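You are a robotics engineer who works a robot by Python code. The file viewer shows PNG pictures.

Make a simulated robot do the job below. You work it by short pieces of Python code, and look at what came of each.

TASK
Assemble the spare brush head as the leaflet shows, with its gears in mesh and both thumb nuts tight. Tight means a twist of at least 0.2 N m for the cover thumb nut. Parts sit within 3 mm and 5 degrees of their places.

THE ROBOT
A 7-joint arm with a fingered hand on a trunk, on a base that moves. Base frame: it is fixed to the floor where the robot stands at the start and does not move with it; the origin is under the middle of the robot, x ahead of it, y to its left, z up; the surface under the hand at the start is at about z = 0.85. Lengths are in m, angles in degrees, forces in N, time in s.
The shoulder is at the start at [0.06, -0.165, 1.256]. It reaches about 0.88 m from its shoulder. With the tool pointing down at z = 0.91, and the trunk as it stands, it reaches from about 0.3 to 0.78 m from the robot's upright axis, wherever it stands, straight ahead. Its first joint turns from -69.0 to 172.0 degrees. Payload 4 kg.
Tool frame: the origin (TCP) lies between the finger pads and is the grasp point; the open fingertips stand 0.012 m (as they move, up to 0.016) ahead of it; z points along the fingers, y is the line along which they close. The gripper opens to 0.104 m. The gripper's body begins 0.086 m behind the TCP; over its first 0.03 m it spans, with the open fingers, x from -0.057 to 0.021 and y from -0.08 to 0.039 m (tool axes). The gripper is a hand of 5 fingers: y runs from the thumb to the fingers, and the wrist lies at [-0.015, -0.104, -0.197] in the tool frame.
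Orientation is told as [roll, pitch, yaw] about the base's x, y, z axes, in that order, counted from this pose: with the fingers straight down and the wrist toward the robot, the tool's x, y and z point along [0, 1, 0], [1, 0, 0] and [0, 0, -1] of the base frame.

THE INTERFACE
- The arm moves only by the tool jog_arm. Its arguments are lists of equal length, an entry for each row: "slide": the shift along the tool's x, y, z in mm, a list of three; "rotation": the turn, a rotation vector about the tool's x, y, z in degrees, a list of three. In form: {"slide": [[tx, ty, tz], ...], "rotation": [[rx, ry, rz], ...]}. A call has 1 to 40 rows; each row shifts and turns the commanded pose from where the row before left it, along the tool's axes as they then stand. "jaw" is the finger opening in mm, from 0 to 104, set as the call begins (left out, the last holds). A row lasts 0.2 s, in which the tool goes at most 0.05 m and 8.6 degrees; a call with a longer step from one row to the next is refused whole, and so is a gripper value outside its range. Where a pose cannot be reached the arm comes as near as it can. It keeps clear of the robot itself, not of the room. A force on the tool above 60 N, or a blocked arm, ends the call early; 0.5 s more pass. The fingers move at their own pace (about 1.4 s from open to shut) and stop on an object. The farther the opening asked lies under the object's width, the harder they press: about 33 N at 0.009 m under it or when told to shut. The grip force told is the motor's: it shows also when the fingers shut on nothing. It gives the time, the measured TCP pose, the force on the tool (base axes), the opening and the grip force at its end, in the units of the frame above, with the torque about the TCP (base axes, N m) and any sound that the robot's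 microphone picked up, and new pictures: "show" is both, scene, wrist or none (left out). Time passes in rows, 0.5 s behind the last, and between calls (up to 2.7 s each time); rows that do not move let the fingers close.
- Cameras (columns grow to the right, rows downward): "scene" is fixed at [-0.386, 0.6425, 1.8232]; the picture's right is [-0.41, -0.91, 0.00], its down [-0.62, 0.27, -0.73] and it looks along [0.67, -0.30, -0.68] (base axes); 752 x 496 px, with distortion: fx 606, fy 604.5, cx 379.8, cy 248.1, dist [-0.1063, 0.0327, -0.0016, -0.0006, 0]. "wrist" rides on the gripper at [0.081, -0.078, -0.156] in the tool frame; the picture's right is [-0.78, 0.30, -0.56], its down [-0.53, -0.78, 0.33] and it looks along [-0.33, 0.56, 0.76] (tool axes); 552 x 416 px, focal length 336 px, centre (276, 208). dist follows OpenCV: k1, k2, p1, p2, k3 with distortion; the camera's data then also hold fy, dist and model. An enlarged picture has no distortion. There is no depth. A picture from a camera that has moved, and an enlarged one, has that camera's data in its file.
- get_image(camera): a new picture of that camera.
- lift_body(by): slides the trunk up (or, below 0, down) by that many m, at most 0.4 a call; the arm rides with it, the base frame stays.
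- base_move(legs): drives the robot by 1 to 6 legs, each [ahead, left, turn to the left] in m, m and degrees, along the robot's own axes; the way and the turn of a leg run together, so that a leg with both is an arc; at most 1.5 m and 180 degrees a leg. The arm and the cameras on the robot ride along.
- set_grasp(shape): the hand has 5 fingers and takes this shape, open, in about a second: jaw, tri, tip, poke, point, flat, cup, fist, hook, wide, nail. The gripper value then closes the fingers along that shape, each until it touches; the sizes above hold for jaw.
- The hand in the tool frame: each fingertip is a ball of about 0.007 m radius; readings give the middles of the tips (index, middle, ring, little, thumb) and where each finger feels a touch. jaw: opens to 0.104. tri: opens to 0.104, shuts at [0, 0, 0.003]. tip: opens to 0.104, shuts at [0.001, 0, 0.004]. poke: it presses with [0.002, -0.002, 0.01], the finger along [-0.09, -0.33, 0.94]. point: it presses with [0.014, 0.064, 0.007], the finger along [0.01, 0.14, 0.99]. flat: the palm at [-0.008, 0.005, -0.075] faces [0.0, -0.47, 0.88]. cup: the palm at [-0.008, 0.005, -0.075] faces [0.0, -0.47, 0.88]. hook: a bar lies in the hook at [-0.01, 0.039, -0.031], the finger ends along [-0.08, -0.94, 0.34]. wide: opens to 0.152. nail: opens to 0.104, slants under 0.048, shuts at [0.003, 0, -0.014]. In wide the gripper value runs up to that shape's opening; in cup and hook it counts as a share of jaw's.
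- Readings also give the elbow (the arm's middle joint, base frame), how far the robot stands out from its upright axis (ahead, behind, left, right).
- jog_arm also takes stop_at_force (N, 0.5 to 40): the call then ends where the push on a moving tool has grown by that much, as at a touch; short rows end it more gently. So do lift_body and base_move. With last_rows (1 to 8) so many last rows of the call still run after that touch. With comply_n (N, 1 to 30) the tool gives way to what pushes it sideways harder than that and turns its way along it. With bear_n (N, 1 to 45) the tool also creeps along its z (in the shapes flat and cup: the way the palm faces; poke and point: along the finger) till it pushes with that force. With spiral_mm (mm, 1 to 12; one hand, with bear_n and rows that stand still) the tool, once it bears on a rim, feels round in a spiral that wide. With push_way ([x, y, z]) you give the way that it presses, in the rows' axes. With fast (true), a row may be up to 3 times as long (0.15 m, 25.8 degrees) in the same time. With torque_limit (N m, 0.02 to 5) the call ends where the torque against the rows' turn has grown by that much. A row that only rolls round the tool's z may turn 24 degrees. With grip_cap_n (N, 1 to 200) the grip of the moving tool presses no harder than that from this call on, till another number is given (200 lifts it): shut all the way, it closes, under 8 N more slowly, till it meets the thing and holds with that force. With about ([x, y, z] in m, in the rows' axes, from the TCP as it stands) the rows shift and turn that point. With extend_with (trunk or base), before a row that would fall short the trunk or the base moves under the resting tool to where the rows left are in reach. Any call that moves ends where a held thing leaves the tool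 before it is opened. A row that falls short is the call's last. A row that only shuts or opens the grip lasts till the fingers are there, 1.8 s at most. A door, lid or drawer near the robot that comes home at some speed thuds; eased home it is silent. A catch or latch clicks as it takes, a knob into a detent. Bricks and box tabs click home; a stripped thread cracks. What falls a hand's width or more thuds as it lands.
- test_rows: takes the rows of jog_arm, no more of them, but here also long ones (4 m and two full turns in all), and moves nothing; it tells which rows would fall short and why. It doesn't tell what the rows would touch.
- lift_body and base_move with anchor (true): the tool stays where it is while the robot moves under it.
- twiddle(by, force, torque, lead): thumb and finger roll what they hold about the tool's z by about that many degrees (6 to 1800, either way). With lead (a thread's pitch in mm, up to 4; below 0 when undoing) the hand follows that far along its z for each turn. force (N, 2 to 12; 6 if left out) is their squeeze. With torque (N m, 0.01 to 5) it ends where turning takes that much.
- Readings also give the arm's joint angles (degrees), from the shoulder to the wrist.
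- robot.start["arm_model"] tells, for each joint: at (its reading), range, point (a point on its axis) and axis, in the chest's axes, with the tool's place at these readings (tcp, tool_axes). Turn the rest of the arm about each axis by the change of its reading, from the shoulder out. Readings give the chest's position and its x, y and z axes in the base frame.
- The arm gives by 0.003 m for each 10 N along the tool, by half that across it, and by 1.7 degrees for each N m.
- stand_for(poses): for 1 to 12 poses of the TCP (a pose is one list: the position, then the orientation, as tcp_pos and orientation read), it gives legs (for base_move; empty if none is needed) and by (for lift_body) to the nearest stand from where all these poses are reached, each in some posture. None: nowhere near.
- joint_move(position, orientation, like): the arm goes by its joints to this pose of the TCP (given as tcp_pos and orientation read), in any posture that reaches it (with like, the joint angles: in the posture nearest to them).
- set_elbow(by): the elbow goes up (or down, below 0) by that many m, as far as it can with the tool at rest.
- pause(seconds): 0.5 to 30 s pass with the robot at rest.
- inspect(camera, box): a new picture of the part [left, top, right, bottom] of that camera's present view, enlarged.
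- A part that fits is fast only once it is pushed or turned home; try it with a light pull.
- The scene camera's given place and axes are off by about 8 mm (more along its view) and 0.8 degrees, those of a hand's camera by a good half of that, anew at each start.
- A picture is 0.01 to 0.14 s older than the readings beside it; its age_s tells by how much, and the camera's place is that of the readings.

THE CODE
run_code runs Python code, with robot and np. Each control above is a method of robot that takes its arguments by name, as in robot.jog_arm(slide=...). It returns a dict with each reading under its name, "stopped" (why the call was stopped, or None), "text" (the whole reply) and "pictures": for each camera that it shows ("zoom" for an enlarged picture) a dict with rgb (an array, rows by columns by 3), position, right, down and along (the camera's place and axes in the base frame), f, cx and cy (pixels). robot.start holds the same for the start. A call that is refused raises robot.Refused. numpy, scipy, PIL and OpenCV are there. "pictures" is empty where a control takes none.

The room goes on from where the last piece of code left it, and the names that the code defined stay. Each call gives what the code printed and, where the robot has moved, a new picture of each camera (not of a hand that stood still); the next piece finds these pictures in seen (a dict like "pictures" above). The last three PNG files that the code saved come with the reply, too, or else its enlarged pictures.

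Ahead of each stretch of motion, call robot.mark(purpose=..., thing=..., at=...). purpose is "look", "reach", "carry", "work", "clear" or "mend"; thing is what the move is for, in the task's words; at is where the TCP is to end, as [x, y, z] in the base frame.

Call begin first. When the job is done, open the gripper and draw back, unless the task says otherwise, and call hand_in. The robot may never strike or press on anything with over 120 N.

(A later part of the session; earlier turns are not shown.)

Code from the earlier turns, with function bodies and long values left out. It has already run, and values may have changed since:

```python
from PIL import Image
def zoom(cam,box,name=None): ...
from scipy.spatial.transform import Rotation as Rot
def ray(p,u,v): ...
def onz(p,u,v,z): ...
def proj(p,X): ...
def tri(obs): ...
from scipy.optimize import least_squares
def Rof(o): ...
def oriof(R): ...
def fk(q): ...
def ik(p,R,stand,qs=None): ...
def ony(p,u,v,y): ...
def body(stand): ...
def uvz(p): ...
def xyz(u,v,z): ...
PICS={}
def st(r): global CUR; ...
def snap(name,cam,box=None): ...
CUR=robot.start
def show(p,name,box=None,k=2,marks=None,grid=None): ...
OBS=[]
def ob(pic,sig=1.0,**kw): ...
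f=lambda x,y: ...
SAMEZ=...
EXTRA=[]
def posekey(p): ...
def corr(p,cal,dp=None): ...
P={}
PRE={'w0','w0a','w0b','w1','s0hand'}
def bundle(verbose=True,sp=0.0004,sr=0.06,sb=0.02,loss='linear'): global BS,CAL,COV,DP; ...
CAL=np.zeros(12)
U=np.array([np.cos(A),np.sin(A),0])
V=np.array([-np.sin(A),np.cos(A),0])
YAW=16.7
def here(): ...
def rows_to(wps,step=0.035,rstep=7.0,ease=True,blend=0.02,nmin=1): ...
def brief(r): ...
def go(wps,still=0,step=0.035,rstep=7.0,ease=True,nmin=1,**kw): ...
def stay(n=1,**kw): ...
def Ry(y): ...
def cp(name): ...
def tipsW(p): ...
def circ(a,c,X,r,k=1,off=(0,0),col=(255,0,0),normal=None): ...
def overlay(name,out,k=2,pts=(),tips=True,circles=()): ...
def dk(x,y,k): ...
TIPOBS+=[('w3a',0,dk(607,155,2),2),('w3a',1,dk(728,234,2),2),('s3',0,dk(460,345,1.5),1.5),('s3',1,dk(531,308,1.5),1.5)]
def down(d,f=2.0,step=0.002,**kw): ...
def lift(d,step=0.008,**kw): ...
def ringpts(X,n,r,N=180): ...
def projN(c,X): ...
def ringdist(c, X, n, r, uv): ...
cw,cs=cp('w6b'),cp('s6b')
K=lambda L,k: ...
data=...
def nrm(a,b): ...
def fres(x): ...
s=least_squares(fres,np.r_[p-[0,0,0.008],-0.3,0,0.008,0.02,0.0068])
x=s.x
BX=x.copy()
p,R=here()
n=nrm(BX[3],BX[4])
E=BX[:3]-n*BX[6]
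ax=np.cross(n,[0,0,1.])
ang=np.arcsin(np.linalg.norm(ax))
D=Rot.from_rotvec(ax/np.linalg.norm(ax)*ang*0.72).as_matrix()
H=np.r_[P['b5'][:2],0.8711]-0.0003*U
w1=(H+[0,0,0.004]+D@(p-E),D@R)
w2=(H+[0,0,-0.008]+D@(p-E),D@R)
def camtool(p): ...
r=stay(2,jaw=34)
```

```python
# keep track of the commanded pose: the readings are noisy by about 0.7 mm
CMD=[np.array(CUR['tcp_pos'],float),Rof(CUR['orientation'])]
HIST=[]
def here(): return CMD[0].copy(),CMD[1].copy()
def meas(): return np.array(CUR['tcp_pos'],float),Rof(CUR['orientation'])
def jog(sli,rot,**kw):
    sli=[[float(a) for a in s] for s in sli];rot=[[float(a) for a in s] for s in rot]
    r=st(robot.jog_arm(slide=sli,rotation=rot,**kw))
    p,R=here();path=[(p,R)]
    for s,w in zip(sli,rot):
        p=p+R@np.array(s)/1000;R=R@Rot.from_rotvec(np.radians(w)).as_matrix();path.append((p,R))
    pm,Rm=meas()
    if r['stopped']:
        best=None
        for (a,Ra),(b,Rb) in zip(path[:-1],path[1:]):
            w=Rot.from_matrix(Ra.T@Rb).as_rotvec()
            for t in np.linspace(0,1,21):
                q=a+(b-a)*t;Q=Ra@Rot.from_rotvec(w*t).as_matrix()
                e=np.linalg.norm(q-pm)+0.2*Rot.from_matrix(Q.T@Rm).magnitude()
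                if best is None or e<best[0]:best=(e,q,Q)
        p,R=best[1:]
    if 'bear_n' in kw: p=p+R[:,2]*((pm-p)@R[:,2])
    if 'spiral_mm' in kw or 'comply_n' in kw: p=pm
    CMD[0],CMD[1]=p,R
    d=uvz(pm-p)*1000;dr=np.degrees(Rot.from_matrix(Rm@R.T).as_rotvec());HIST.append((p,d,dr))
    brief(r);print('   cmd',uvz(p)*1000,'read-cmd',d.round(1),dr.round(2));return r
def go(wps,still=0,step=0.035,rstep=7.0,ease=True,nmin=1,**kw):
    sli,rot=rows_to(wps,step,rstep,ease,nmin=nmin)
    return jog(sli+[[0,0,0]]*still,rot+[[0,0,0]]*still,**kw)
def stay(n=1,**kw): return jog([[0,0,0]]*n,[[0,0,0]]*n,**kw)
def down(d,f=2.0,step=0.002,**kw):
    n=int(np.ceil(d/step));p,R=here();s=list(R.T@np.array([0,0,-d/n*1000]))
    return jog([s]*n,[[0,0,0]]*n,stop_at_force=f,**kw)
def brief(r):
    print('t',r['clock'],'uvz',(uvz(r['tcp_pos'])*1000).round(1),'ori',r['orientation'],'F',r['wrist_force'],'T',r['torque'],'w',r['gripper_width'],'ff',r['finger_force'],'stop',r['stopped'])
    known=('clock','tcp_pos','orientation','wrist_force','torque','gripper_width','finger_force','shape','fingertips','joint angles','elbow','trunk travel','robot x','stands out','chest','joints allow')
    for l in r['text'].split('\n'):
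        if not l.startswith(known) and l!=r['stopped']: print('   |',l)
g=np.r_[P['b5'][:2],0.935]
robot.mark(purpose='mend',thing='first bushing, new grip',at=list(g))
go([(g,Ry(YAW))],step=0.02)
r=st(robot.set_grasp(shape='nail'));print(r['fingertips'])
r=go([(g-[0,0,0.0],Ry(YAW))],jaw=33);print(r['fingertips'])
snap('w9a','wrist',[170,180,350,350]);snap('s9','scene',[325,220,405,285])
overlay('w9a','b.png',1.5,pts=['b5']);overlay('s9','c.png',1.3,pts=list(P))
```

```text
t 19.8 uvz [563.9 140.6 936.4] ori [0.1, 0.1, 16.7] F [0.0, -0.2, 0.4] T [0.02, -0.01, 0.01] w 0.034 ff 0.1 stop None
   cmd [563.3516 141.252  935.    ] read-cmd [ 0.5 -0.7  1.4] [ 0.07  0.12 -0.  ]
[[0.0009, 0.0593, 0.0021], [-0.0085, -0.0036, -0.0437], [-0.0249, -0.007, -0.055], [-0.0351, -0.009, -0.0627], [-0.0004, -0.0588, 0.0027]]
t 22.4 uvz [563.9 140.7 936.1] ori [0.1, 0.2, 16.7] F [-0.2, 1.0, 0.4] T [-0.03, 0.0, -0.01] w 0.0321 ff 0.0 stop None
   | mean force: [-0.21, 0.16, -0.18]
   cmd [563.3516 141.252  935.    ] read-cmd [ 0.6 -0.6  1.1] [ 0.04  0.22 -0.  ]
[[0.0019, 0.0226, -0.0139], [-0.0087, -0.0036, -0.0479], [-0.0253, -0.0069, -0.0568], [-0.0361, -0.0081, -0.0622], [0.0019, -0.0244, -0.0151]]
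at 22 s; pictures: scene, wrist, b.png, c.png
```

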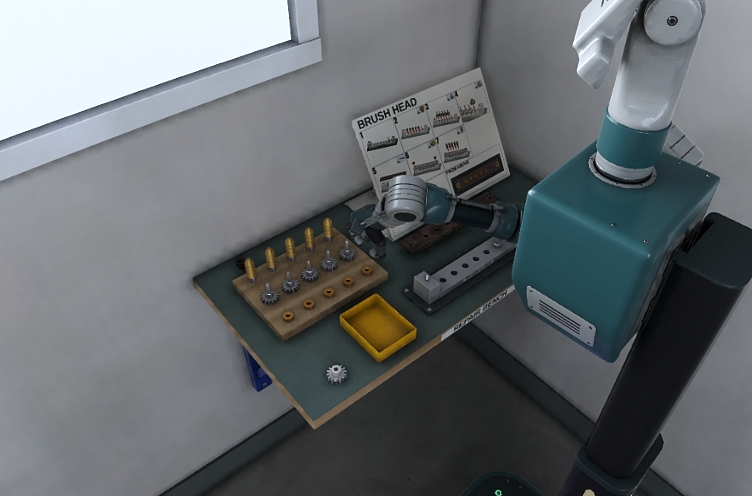

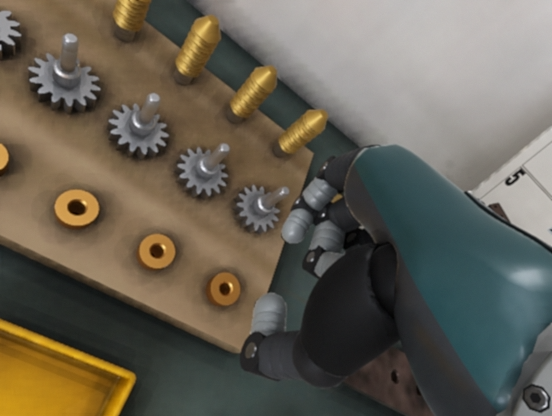

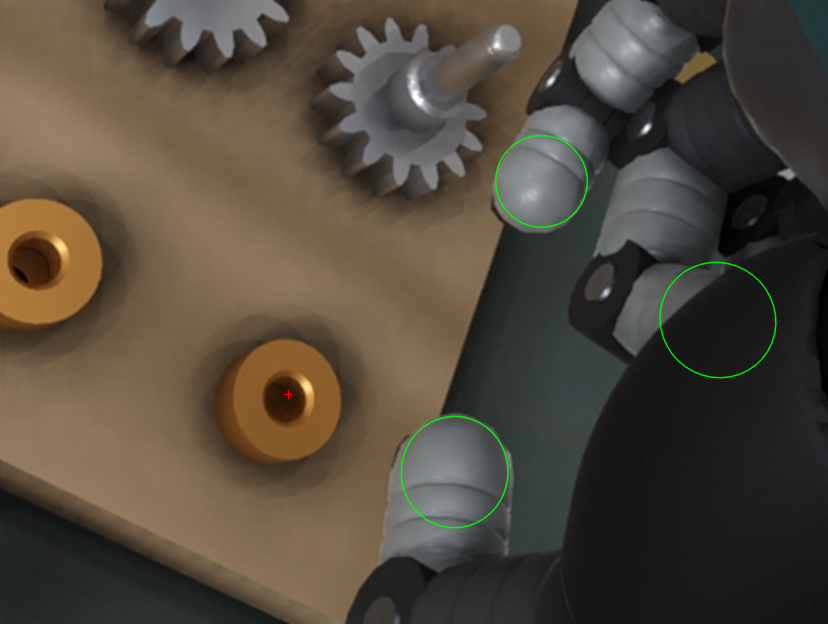

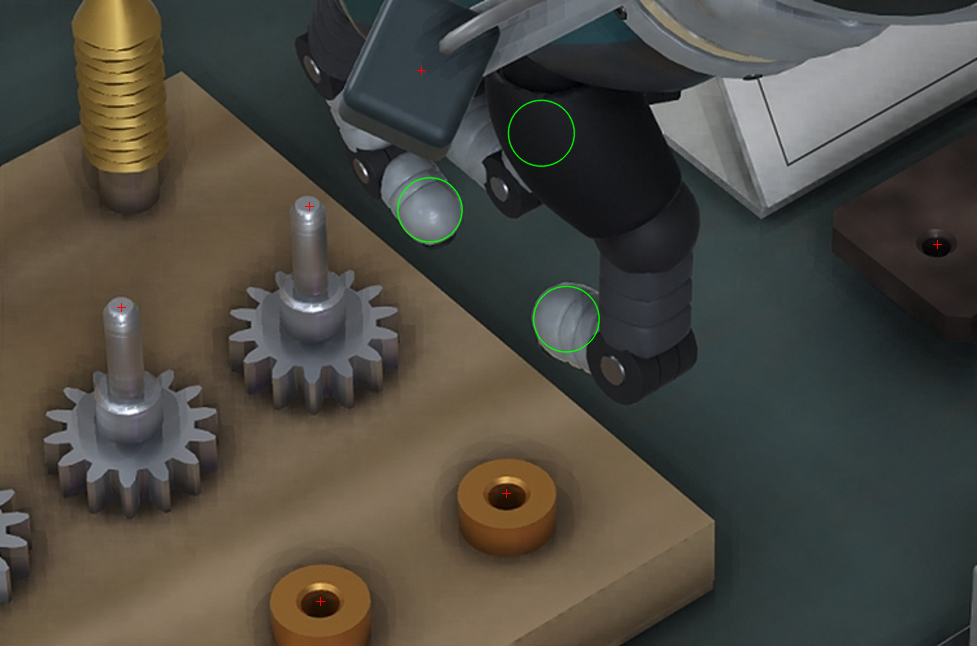

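```python
TC=np.array([0.0814,-0.0779,-0.1555]);BC=Rot.from_matrix(np.array([camtool(PICS[n_])[1] for n_ in ('w0','w1','w2','w3','w4a','w5a','w6a','w7a','w9a')])).mean().as_matrix()
print(np.linalg.det(BC))
HP={}   # pose key -> averaged hand pose
def reg(p):
    k=posekey(p)
    if p['cam']=='wrist':
        B=np.array([p['right'],p['down'],p['along']]).T
        R=Rot.from_matrix(np.array([Rof(p['ori']),B@BC.T])).mean().as_matrix()
        HP[k]=((p['tcp']+p['position']-R@TC)/2,R)
    elif k not in HP: HP[k]=(p['tcp'],Rof(p['ori']))
for p in PICS.values():
    if 'tcp' in p: reg(p)
_snap=snap
def snap(name,cam,box=None):
    p=_snap(name,cam,box);p['cmd']=here();reg(p);return p
def hand(p,dp=None):
    T,R=HP[posekey(p)]
    if dp is None: dp=DP.get(posekey(p))
    if dp is not None: T=T+dp[:3];R=Rot.from_rotvec(dp[3:]).as_matrix()@R
    return T,R
def corr(p,cal,dp=None):
    q={k:p[k] for k in ('f','cx','cy','cam')}
    if 'dist' in p: q['dist']=p['dist'];q['fy']=p['fy']
    if p['cam']=='scene':
        B=Rot.from_rotvec(cal[9:12]).as_matrix()@np.array([p['right'],p['down'],p['along']]).T;pos=p['position']+cal[6:9]
    else:
        T,R=hand(p,dp);B=R@Rot.from_rotvec(cal[3:6]).as_matrix()@BC;pos=T+R@(TC+cal[:3])
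    q['right'],q['down'],q['along']=B.T;q['position']=pos
    return q
def cp(name): return corr(PICS[name],CAL)
def tipsW(p):
    T,R=hand(p);return [T+R@t for t in p['tips']]
import scipy.sparse as sps
def bundle(verbose=True,sp=0.0005,sr=0.07,sb=0.004):
    global CAL,COV,BS
    names=sorted({o[1] for o in OBS});pics=sorted({o[0] for o in OBS}|{o[0] for o in TIPOBS})
    keys=sorted({posekey(PICS[o[0]]) for o in OBS if PICS[o[0]]['cam']=='wrist'}|{posekey(PICS[o[0]]) for o in TIPOBS})
    for n in names:
        if n not in P:
            o=[o for o in OBS if o[1]==n][0];P[n]=onz(cp(o[0]),*o[2],0.88)
    ni={n:i for i,n in enumerate(names)};ki={k:i for i,k in enumerate(keys)};nk=6*len(keys)
    x0=np.r_[CAL,np.zeros(3),np.zeros(nk),np.concatenate([P[n] for n in names])]
    pk={n:(ki.get(posekey(PICS[n])) if 'tcp' in PICS[n] else None) for n in pics}
    prek={ki[posekey(PICS[n])] for n in PRE if n in pics}
    G={a:([ni[o[1]] for o in OBS if o[0]==a],np.array([o[2] for o in OBS if o[0]==a]),np.array([o[3] for o in OBS if o[0]==a])) for a in pics}
    order=[o for a in pics for o in OBS if o[0]==a]
    def full(x):
        bs=x[12:15];dp=x[15:15+nk].reshape(-1,6).copy()
        for i in prek:
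            T=HP[keys[i]][0];dp[i,:3]+=np.r_[bs[:2],0]+np.cross([0,0,bs[2]],T);dp[i,5]+=bs[2]
        return dp
    def res(x):
        cal=x[:12];dp=full(x);X=x[15+nk:].reshape(-1,3);d0=x[15:15+nk].reshape(-1,6)
        C={n:corr(PICS[n],cal,None if pk[n] is None else dp[pk[n]]) for n in pics}
        r=[((projN(C[a],X[G[a][0]])-G[a][1])/G[a][2][:,None]).ravel() for a in pics if len(G[a][0])]
        for a,i,uv,s in TIPOBS:
            T,R=hand(PICS[a],dp[pk[a]]);r.append((proj(C[a],T+R@PICS[a]['tips'][i])-uv)/s)
        r+=[cal[0:3]/0.004,cal[3:6]/np.radians(.45),cal[6:9]/0.008,cal[9:12]/np.radians(.8),(d0[:,:3]/sp).ravel(),(d0[:,3:]/np.radians(sr)).ravel(),x[12:15]/sb]
        for g in SAMEZ:
            z=np.array([X[ni[n]][2] for n in g if n in ni])
            if len(z)>1:r.append((z-z.mean())/0.0001)
        r.append((X[:,2]-0.88)/0.1)
        D={n:X[ni[n]] for n in names}
        for e in EXTRA: r.append(np.atleast_1d(e(D)))
        return np.concatenate(r)
    x=x0.copy()
    for it in range(5):
        r0=res(x);J=np.array([(res(x+1e-6*e)-r0)/1e-6 for e in np.eye(len(x))]).T
        dx=np.linalg.lstsq(J,-r0,rcond=None)[0];x=x+dx
        if np.abs(dx).max()<2e-5:break
    f=res(x);CAL=x[:12];BS=x[12:15];dp=full(x)
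    for k,i in ki.items():DP[k]=dp[i]
    X=x[15+nk:].reshape(-1,3);COV=np.sqrt(np.diag(np.linalg.inv(J.T@J)))
    for n in names:P[n]=X[ni[n]]
    print('wrist',CAL[:3]*1000,np.degrees(CAL[3:6]),'+-',COV[:3]*1000,np.degrees(COV[3:6]));print('scene',CAL[6:9]*1000,np.degrees(CAL[9:]),'base',BS[:2]*1000,np.degrees(BS[2]))
    rr=f[:2*len(OBS)].reshape(-1,2);print('rms',rr.std(),[(order[i][0],order[i][1],rr[i].round(1)) for i in range(len(OBS)) if np.abs(rr[i]).max()>2])
    print('tips',f[2*len(OBS):2*len(OBS)+2*len(TIPOBS)].round(1))
    if verbose:
        for n in names: print(n,(uvz(P[n])*1000).round(1),(COV[15+nk:].reshape(-1,3)[ni[n]]*1000).round(1),end='; ')
        print()
        for k in keys: print(np.array(k),(DP[k][:3]*1000).round(2),np.degrees(DP[k][3:]).round(2))
ob('w9a',1,b5=dk(287.5,397.5,1.5),g5=dk(505,41,1.5),b4=dk(38,259,1.5))
TIPOBS+=[('w9a',0,dk(540,186,1.5),2),('s9',0,dk(429,212,1.3),1.5),('s4',0,dk(329,357,1.3),1.5),('s4',1,dk(402,316,1.3),1.5),('w4a',0,dk(432,91,1.5),2),('w4a',1,dk(532,155,1.5),2),('w9a',4,dk(455,471,1.5),3),('s9',4,dk(567,317,1.3),2)]
ob('w4a',1,b5=dk(426.5,279,1.5),b4=dk(77,68,1.5))
EXTRA.append(lambda D:(D['b5'][2]-0.8711-0.0083)/0.0008)
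bundle()
```

```text
1.0000000000000004
wrist [-0.1965  1.391  -2.3852] [-0.1702  0.0038  0.3875] +- [0.6974 0.8017 0.8806] [0.1367 0.1035 0.2261]
scene [-1.4887 -0.1577  8.7909] [0.2611 0.2424 0.7639] base [-0.3998 -2.4137] 0.08865905786633242
rms 0.5029133662681058 []
tips [-0.4 -0.6  0.8  0.5  0.1 -0.2  0.6  0.4  0.1 -0.2 -0.7 -0.6  0.6 -0.6  0.2 -1.  -0.6 -0.1  0.  -0.9  1.5  0.3  1.2  0.3 -0.2 -1.2 -0.5 -1.1 -0.7  0.2 -0.6
  1. ]
b1 [563.4 351.1 879.4] [1.1 0.8 0.7]; b2 [562.9 298.8 879.4] [1.  0.7 0.7]; b3 [563.2 246.6 879.4] [0.8 0.6 0.7]; b4 [563.5 194.5 879.4] [0.7 0.5 0.7]; b5 [563.  142.3 879.4] [0.7 0.4 0.7]; blk [779.3 341.2 868.4] [1.4 0.9 1.2]; br1 [706.2 350.7 936.5] [1.4 0.8 0.8]; br2 [706.2 298.4 936.5] [1.1 0.7 0.8]; br3 [705.2 246.3 936.5] [1.  0.6 0.8]; br4 [705.3 194.7 936.5] [0.9 0.6 0.8]; br5 [705.4 142.7 936.5] [0.9 0.6 0.8]; c1 [567.6 -42.1 872.5] [1.1 0.7 0.9]; c2 [568.1 -77.3 872.5] [1.3 0.9 0.9]; c3 [ 567.5 -112.   872.5] [1.3 0.9 0.9]; c4 [ 567.5 -147.5  872.5] [1.4 0.9 0.9]; c5 [ 567.7 -182.4  872.5] [1.6 1.  0.9]; c6 [ 567.5 -217.4  872.5] [1.7 1.1 0.9]; cL [567.7   8.2 872.5] [1.  0.6 0.9]; cR [ 567.1 -266.8  872.5] [1.8 1.2 0.9]; g1 [634.  351.  917.5] [1.3 0.7 0.8]; g2 [633.7 298.7 917.5] [1.  0.6 0.8]; g3 [633.2 246.6 917.5] [0.9 0.5 0.8]; g4 [633.3 194.4 917.5] [0.8 0.5 0.8]; g5 [632.6 142.3 917.5] [0.8 0.5 0.8]; h1 [436.1  29.7 871.9] [1.1 0.9 1. ]; h2 [436.6  -5.8 871.9] [1.2 0.8 1. ]; h3 [436.6 -40.7 871.9] [1.3 0.9 1. ]; h4 [436.5 -75.7 871.9] [1.4 0.9 1. ]; h5 [ 436.6 -110.8  871.9] [1.4 1.  1. ]; nutL [703.4  56.2 863.1] [1.1 0.8 1.1]; nutR [ 433.9 -306.4  863.1] [2.1 1.3 1.1]; pin [ 436.9 -146.8  913.4] [1.5 0.9 0.9]; sL [435.9  80.5 919.1] [1.1 0.8 0.9]; sR [ 436.7 -195.7  919.1] [1.7 1.  0.9]; scLB [473.4 102.5 858.4] [0.9 0.6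 0.9]; scLF [401.4 102.3 858.4] [1.  0.9 0.9]; scRB [ 472.9 -220.8  858.4] [1.8 1.1 0.9]; scRF [ 400.7 -220.3  858.4] [1.8 1.1 0.9]; 
[ 0.4982  0.2967  0.9294  0.     -0.2    16.8   ] [ 0.27  0.07 -0.27] [ 0.03 -0.03 -0.09]
[ 0.4991  0.2976  0.883   0.2     0.1    16.9   ] [-0.27 -0.52  0.12] [-0.   -0.    0.02]
[ 0.4997  0.2968  0.9361  0.1     0.2    16.7   ] [0.27 0.42 0.27] [ 0.02 -0.01  0.  ]
[ 0.535  -0.1127  1.0936  0.      0.1    -0.1   ] [-0.08 -1.45  0.2 ] [ 0.01 -0.03  0.12]
[ 0.5353  0.2164  1.1747  0.1     0.1    21.9   ] [-0.26  0.07 -0.11] [-0.02  0.03  0.05]
[ 0.536  -0.1139  1.1728  0.      0.2    -0.1   ] [-0.37 -1.76 -0.25] [-0.02  0.04  0.08]
at 22 s; pictures: none, as the robot has not moved
```

```python
T_,R_=hand(PICS['w9a']);off=T_-here()[0];print('true-cmd',uvz(off)*1000)
mid=np.array([0.0019,-0.0009,0])
g=P['b5']-Ry(YAW)@mid-off
robot.mark(purpose='reach',thing='first bushing',at=[g[0],g[1],0.866])
go([(np.r_[g[:2],0.873],Ry(YAW))],step=0.02)
r=down(0.014,2.5,0.002);print(r['fingertips'])
snap('w10a','wrist',[210,190,360,350]);snap('s10','scene',[335,235,405,290])
overlay('w10a','b.png',1.5,pts=['b5']);overlay('s10','c.png',1.3,pts=list(P))
```

```text
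true-cmd [ 0.8951 -0.1529 -0.0796]
t 23.8 uvz [561.8 141.1 874.3] ori [0.2, 0.2, 16.6] F [0.3, 0.6, 0.4] T [-0.03, -0.04, -0.01] w 0.0319 ff 0.1 stop None
   cmd [562.9991 140.5494 873.    ] read-cmd [-1.2  0.6  1.3] [ 0.13  0.25 -0.1 ]
t 25.5 uvz [563.6 141.3 865.4] ori [0.2, 0.1, 16.6] F [0.4, -0.5, 2.5] T [0.0, -0.04, 0.0] w 0.0319 ff 0.0 stop stopped in row 6: the force on the tool changed by as much as was asked; the commanded pose now lies on the row's line, as far along as the tool got
   | touch: [[0.0041, 0.0204, -0.0067], -, -, -, -]
   cmd [562.9991 140.5494 865.4   ] read-cmd [0.6 0.8 0. ] [ 0.16  0.15 -0.1 ]
[[0.0022, 0.0231, -0.0142], [-0.0088, -0.0037, -0.047], [-0.0253, -0.0069, -0.0568], [-0.0361, -0.0081, -0.0622], [0.0017, -0.0233, -0.015]]
at 25 s; pictures: scene, wrist, b.png, c.png
```

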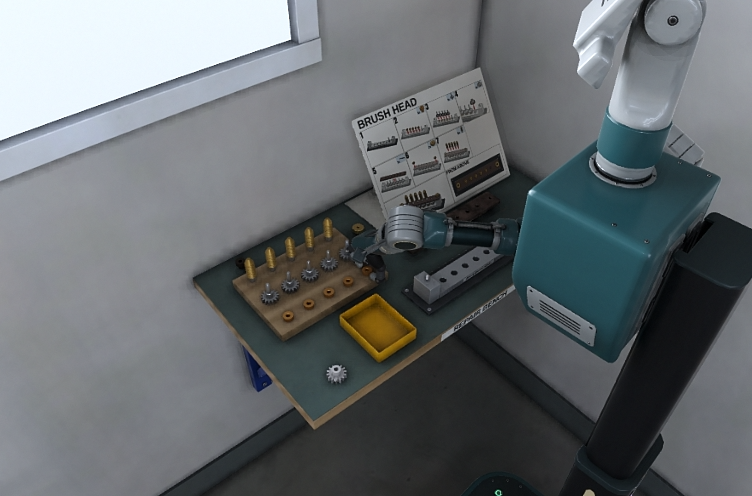

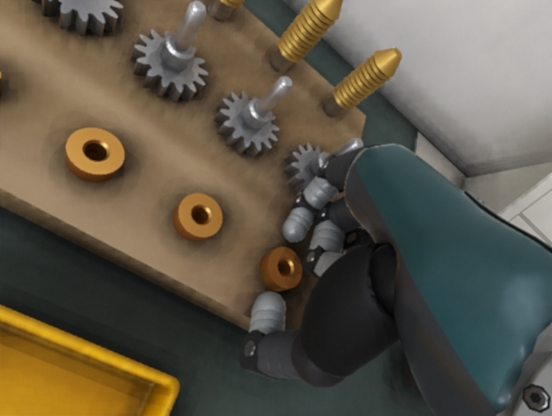

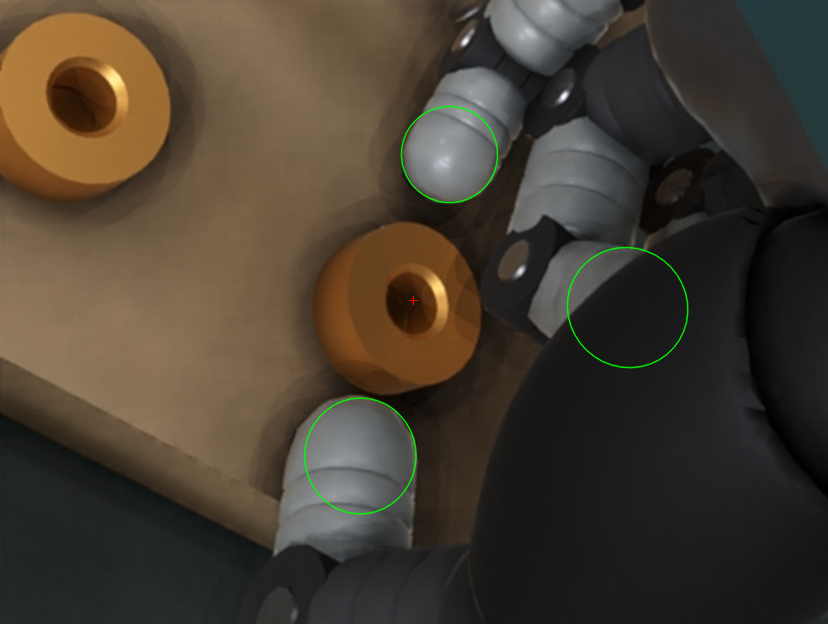

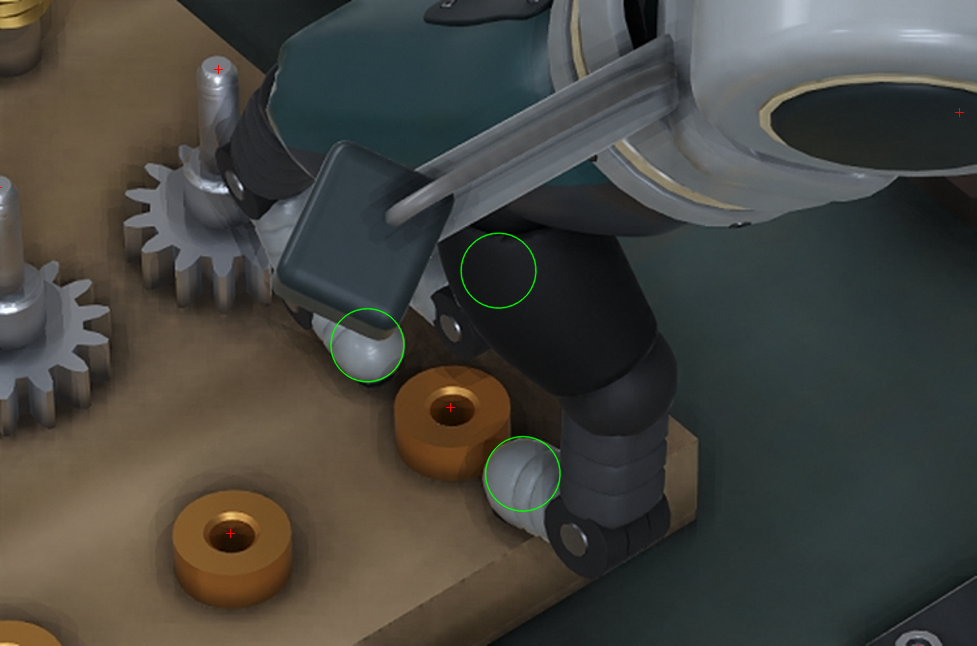

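```python
r=stay(3,jaw=0,grip_cap_n=5,bear_n=3);print(r['fingertips'])
snap('w11a','wrist',[235,220,335,320]);snap('s11','scene',[345,245,395,285])
overlay('w11a','b.png',1.5,pts=['b5']);overlay('s11','c.png',1.3,pts=list(P))
```

```text
t 27.4 uvz [561.5 140.4 865.7] ori [0.2, 0.0, 16.6] F [0.3, -0.8, 3.3] T [0.02, -0.03, 0.01] w 0.0163 ff 4.9 stop None
   | mean force: [0.86, -0.71, 2.19]
   | touch: [[0.0028, 0.0125, -0.0106], -, -, -, [0.0023, -0.011, -0.0135]]
   cmd [562.9991 140.5494 865.7   ] read-cmd [-1.5 -0.2  0. ] [ 0.19  0.06 -0.1 ]
[[0.0026, 0.0153, -0.014], [-0.0085, -0.0043, -0.0549], [-0.0251, -0.0064, -0.0632], [-0.0356, -0.007, -0.069], [0.0037, -0.0156, -0.0142]]
at 27 s; pictures: scene, wrist, b.png, c.png
```

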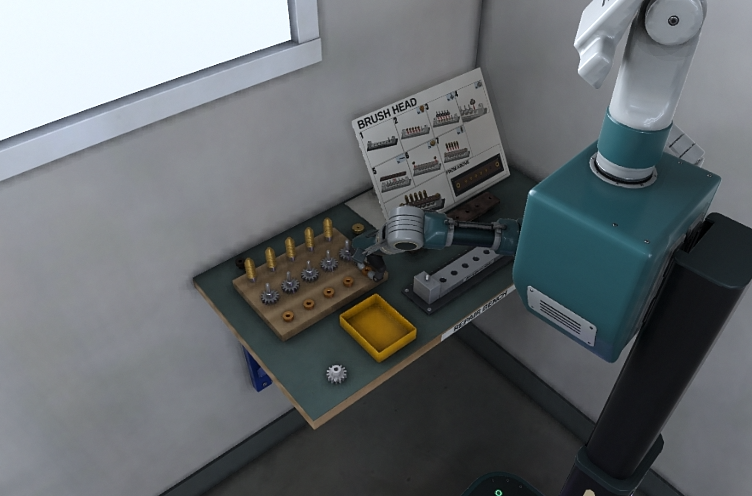

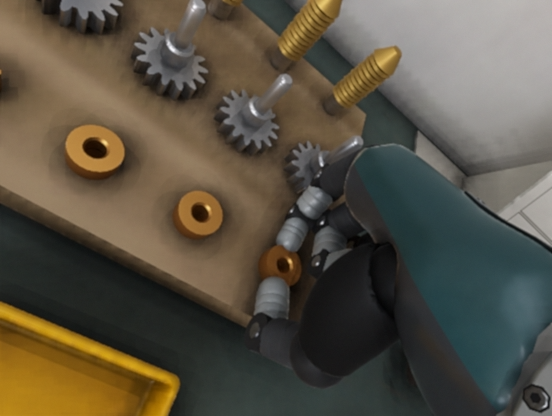

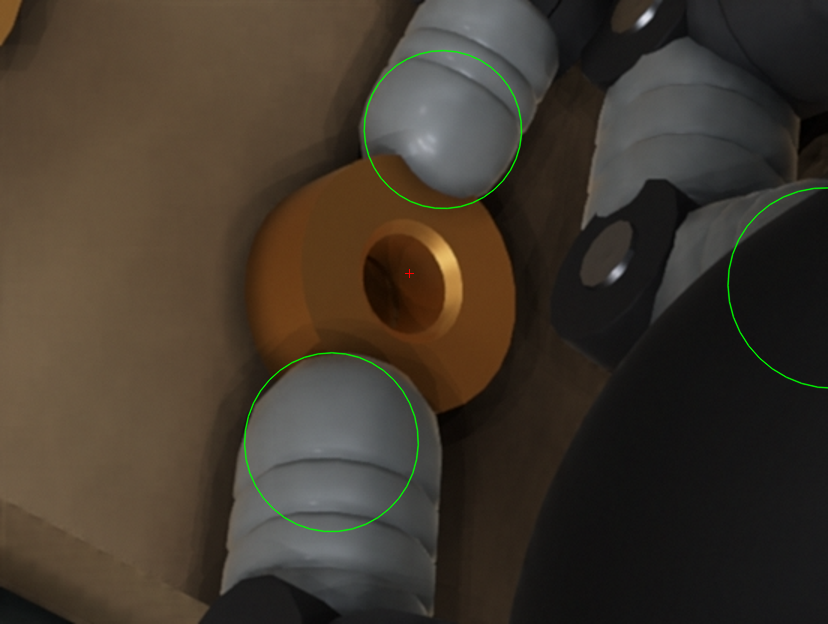

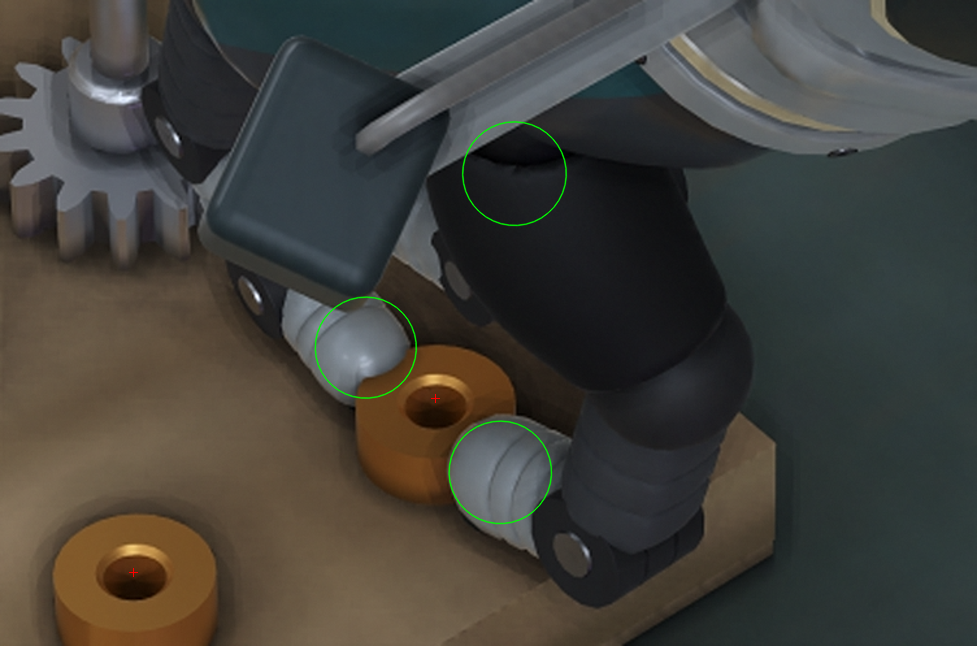

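```python
p,R=here()
robot.mark(purpose='carry',thing='first bushing',at=list(p+[0,0,0.024]))
r=lift(0.024);print(r['fingertips'])
snap('w12a','wrist',[235,220,335,320]);snap('s12','scene',[345,238,395,278])
overlay('w12a','b.png',1.5);overlay('s12','c.png',1.3)
```

```text
t 28.7 uvz [563.4 140.7 887.7] ori [0.2, 0.1, 16.6] F [0.2, 0.3, -0.1] T [-0.01, -0.01, 0.03] w 0.0162 ff 4.7 stop None
   | touch: [[0.0021, 0.0102, -0.0122], -, -, -, [0.0016, -0.0099, -0.0137]]
   cmd [562.9991 140.5494 889.7   ] read-cmd [ 0.4  0.2 -2. ] [ 0.16  0.15 -0.1 ]
[[0.0026, 0.0153, -0.014], [-0.0076, -0.0018, -0.0574], [-0.0251, -0.0057, -0.0637], [-0.0358, -0.0061, -0.0689], [0.0037, -0.0156, -0.0142]]
at 29 s; pictures: scene, wrist, b.png, c.png
```

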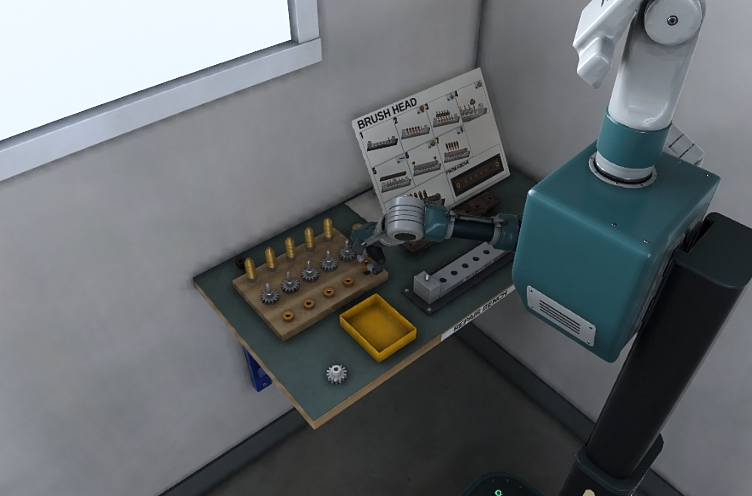

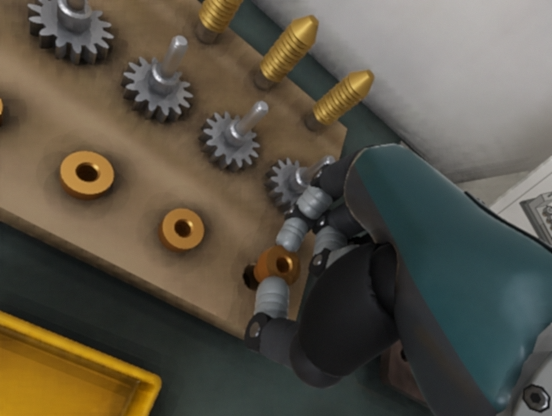

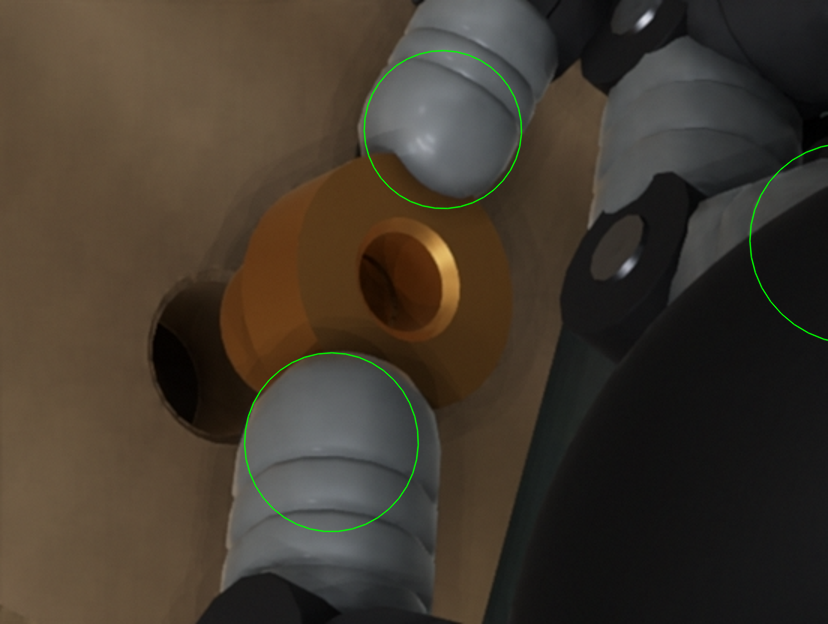

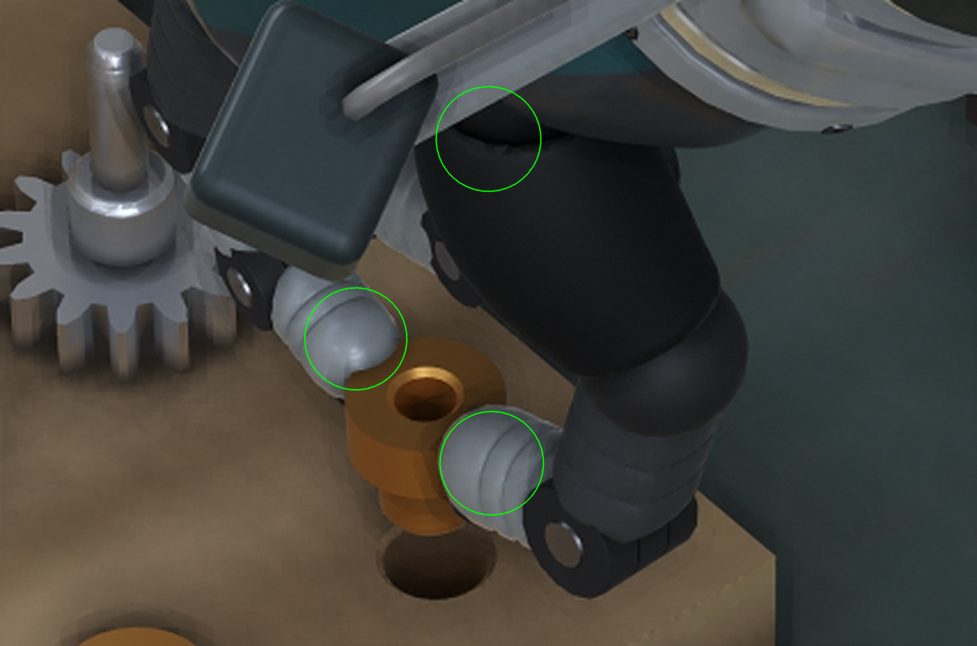

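```python
def intool(X,p): T,R=hand(p);return R.T@(X-T)
X,e=tri([(cp('w12a'),*dk(408.5,279,1.5)),(cp('s12'),*dk(425.5,392,1.3))]);print('bush top in tool',intool(X,PICS['w12a'])*1000,np.array(e)*1000)
X2,e=tri([(cp('w12a'),*dk(615,250,1.5)),(cp('s12'),*dk(448,258,1.3))]);print('middle joint in tool',intool(X2,PICS['w12a'])*1000,np.array(e)*1000)
BT=intool(X,PICS['w12a'])
g=P['h1']-Ry(YAW)@np.r_[BT[:2],0]
p,R=here()
robot.mark(purpose='carry',thing='first bushing',at=[g[0],g[1],0.866])
r=go([(p+[0,0,0.03]-0.005*U,Ry(YAW)),(p+[0,0,0.048]-0.03*U-0.03*V,Ry(YAW)),(np.r_[g[:2],0.935]+0.015*U+0.012*V,Ry(YAW)),(np.r_[g[:2],0.92],Ry(YAW)),(np.r_[g[:2],0.895],Ry(YAW))],step=0.028)
print(r['fingertips'],r['joint angles'])
snap('w13','wrist');snap('w13a','wrist',[215,220,335,320]);snap('s13','scene',[415,240,475,295])
overlay('w13','a.png',1.5,pts=list(P));overlay('w13a','b.png',1.5,pts=list(P));overlay('s13','c.png',1.3,pts=list(P))
```

```text
bush top in tool [  1.8178   0.4415 -14.5067] [0.2345 0.2345]
middle joint in tool [ -0.4235  -1.9975 -39.9774] [0.0788 0.0788]
t 31.0 uvz [434.9  29.7 892.9] ori [0.2, 0.1, 16.6] F [0.3, -0.6, -0.8] T [0.02, 0.02, 0.02] w 0.0162 ff 4.9 stop None
   | touch: [[0.0021, 0.0108, -0.0134], -, -, -, [0.0018, -0.0099, -0.0136]]
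   cmd [435.6737  27.876  895.    ] read-cmd [-0.8  1.8 -2.1] [ 0.16  0.15 -0.1 ]
[[0.0026, 0.0153, -0.014], [-0.0076, -0.0018, -0.0574], [-0.0251, -0.0057, -0.0637], [-0.0358, -0.0061, -0.0689], [0.0037, -0.0156, -0.0142]] [0.9, 39.1, -39.9, 125.8, -1.0, -77.3, 58.0]
at 31 s; pictures: scene, wrist, a.png, b.png, c.png
```

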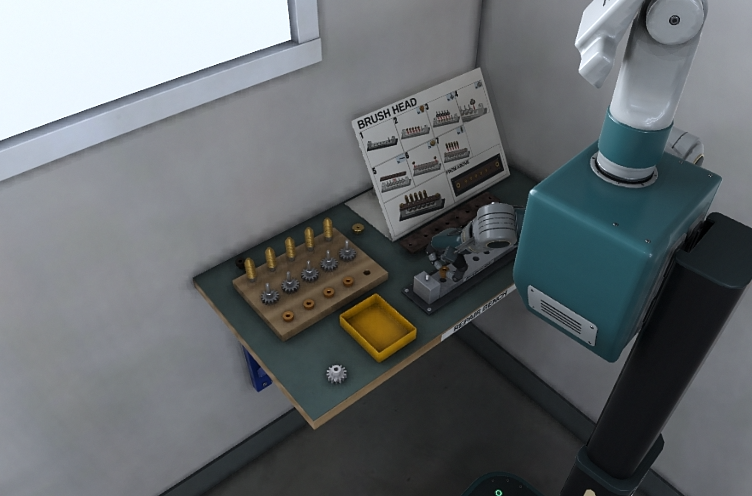

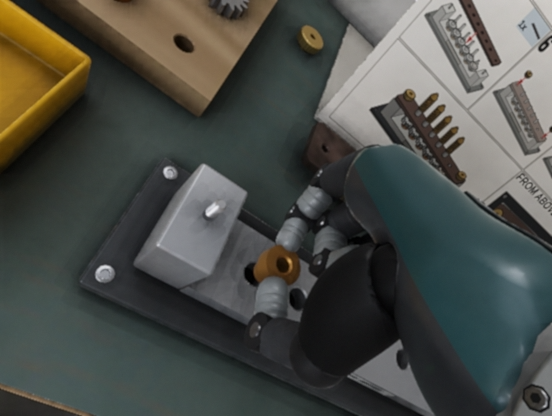

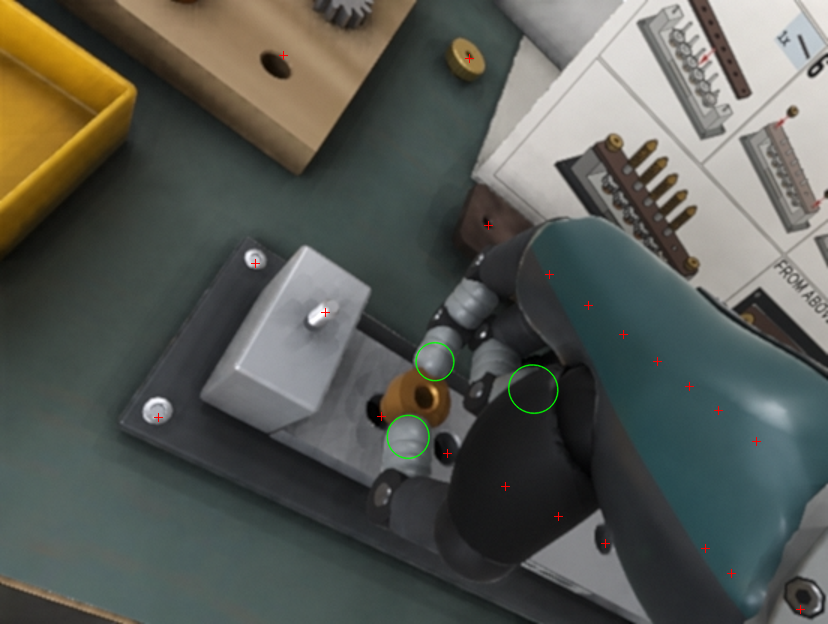

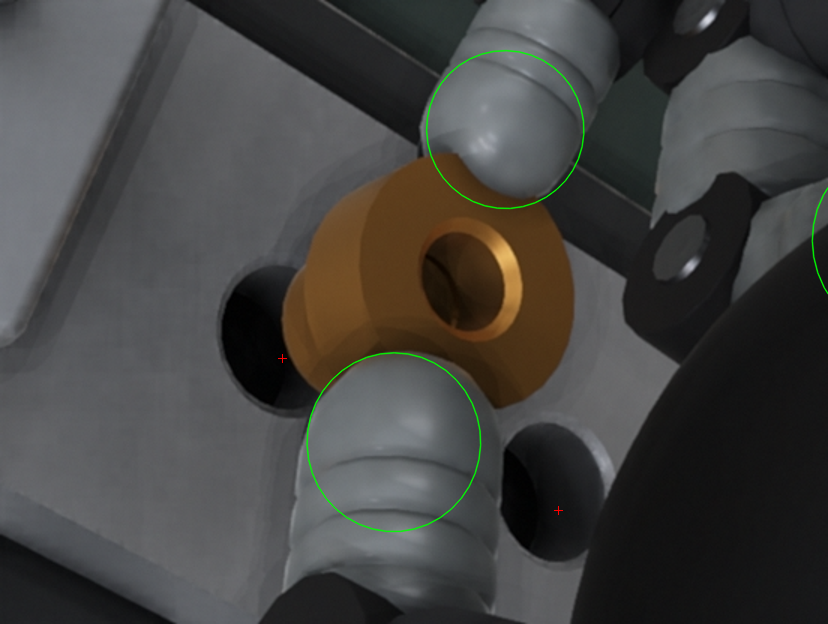

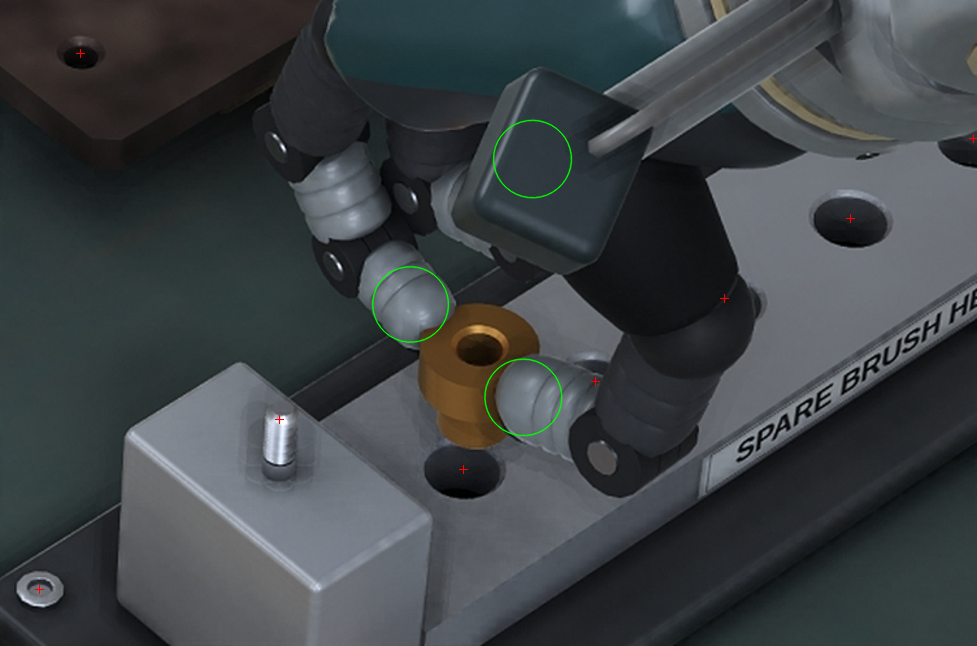

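```python
ob('w13a',1.5,h1=dk(281,339,1.5),h2=dk(557,492,1.5),bt13=dk(470.5,279,1.5))
ob('w13',0.7,scLB=dk(255,259,1.5),scLF=dk(157,410,1.5),sL=dk(323,311,1.5),nutL=dk(468,56,1.5),h5=dk(604,539,1.5),cL=dk(488,221,1.5))
ob('s13',1,bt13=dk(480,345,1.3),h1=dk(463,469.5,1.3),h4=dk(851,219,1.3))
TIPOBS+=[('s13',0,dk(407,303,1.3),2)]
bundle()
T_,R_=hand(PICS['w13a']);print('true-cmd',uvz(T_-here()[0])*1000,'bush top in tool',intool(P['bt13'],PICS['w13a'])*1000,'hole-bush',uvz(P['h1']-P['bt13'])*1000)
a=show(PICS['w13a'],None,k=1.5);b=show(PICS['s13'],None,k=1.3)
for im,c,k in ((a,cp('w13a'),1.5),(b,cp('s13'),1.3)):
    for h,r_ in [(0,.011),(.009,.011),(0.021,.0068)]: circ(im,c,P['bt13']-[0,0,h],r_,k,normal=[0,0,1],col=(0,255,255))
    for n_ in ('h1','h2'):circ(im,c,P[n_],0.008,k,normal=[0,0,1])
Image.fromarray(a).save('a.png');Image.fromarray(b).save('b.png')
```

```text
wrist [-0.2851  0.9507 -2.5405] [-0.1925  0.0122  0.3428] +- [0.6264 0.6824 0.7913] [0.1163 0.0979 0.1701]
scene [-2.5934 -1.7066  4.6145] [0.2472 0.0866 0.8406] base [ 0.1573 -1.8666] 0.14196265131875113
rms 0.5440104022799193 []
tips [-0.6 -0.8  0.5  0.4  0.  -0.5  0.5  0.2  0.1 -0.7 -0.7 -1.   0.5 -0.7  0.1 -1.  -0.6 -0.5 -0.1 -1.   1.4  0.5  1.1  0.4 -0.2 -1.7 -0.6 -1.5 -0.7 -0.3 -0.7
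  0.8  3.7  1.1]
b1 [563.  351.  879.9] [1.1 0.7 0.7]; b2 [562.6 298.7 879.9] [1.  0.6 0.7]; b3 [562.9 246.7 879.9] [0.8 0.5 0.7]; b4 [563.2 194.7 879.9] [0.7 0.4 0.7]; b5 [562.8 142.5 879.9] [0.6 0.4 0.6]; blk [778.5 341.3 869.3] [1.3 0.9 1.2]; br1 [705.4 350.7 937. ] [1.3 0.7 0.8]; br2 [705.6 298.5 937. ] [1.  0.7 0.8]; br3 [704.7 246.5 937. ] [0.9 0.6 0.8]; br4 [704.8 194.9 937. ] [0.9 0.6 0.8]; br5 [705.  143.1 937. ] [0.9 0.6 0.8]; bt13 [434.2  31.5 907.8] [1.6 1.  2.1]; c1 [567.5 -41.2 873.6] [0.9 0.6 0.8]; c2 [568.1 -76.3 873.6] [1.1 0.8 0.8]; c3 [ 567.7 -111.   873.6] [1.  0.8 0.8]; c4 [ 567.7 -146.4  873.6] [1.1 0.8 0.8]; c5 [ 568.  -181.3  873.6] [1.1 0.9 0.8]; c6 [ 567.8 -216.2  873.6] [1.2 0.9 0.8]; cL [567.6   8.9 873.6] [0.8 0.5 0.8]; cR [ 567.5 -265.6  873.5] [1.3 1.  0.8]; g1 [633.3 350.9 918. ] [1.1 0.7 0.7]; g2 [633.1 298.7 918. ] [0.9 0.6 0.7]; g3 [632.8 246.8 918. ] [0.8 0.5 0.7]; g4 [632.9 194.6 918. ] [0.8 0.5 0.7]; g5 [632.3 142.6 918. ] [0.7 0.5 0.7]; h1 [436.2  30.4 872.7] [0.8 0.5 0.9]; h2 [436.9  -5.2 872.7] [0.9 0.6 0.9]; h3 [436.9 -39.9 872.7] [1.  0.7 0.9]; h4 [436.6 -74.8 872.7] [1.  0.7 0.9]; h5 [ 437.  -109.8  872.6] [1.  0.8 0.9]; nutL [703.2  56.7 863.8] [1.  0.7 1. ]; nutR [ 434.8 -305.3  863.8] [1.5 1.  1. ]; pin [ 437.4 -146.   913.9] [1.1 0.8 0.8]; sL [435.8  80.7 919. ] [0.8 0.5 0.8]; sR [ 437.3 -195.   919.1] [1.2 0.8 0.8]; scLB [473.5 102.9 859.2] [0.7 0.5 0.8]; scLF [401.8 103.  859.2] [0.8 0.6 0.8]; scRB [ 473.5 -219.8  859.2] [1.3 0.9 0.8]; scRF [ 401.5 -219.4  859.2] [1.3 0.9 0.8]; 
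[ 0.408   0.1534  0.8929  0.2     0.1    16.6   ] [-0.52 -0.61 -0.01] [-0.03  0.03 -0.02]
[ 0.4982  0.2967  0.9294  0.     -0.2    16.8   ] [ 0.43  0.2  -0.19] [ 0.03 -0.04 -0.08]
[ 0.4991  0.2976  0.883   0.2     0.1    16.9   ] [-0.1  -0.39  0.26] [-0.   -0.01  0.02]
[ 0.4997  0.2968  0.9361  0.1     0.2    16.7   ] [0.41 0.54 0.29] [ 0.02 -0.01  0.  ]
[ 0.535  -0.1127  1.0936  0.      0.1    -0.1   ] [ 0.6  -0.4   0.15] [ 0.02 -0.03  0.17]
[ 0.5353  0.2164  1.1747  0.1     0.1    21.9   ] [-0.21  0.29 -0.42] [-0.    0.02  0.06]
[ 0.536  -0.1139  1.1728  0.      0.2    -0.1   ] [ 0.28 -0.71 -0.29] [-0.02  0.04  0.13]
true-cmd [-1.0984  1.6856 -2.5886] bush top in tool [  1.9426  -0.4121 -15.4259] hole-bush [  2.046   -1.1156 -35.1612]
at 31 s; pictures: a.png, b.png
```

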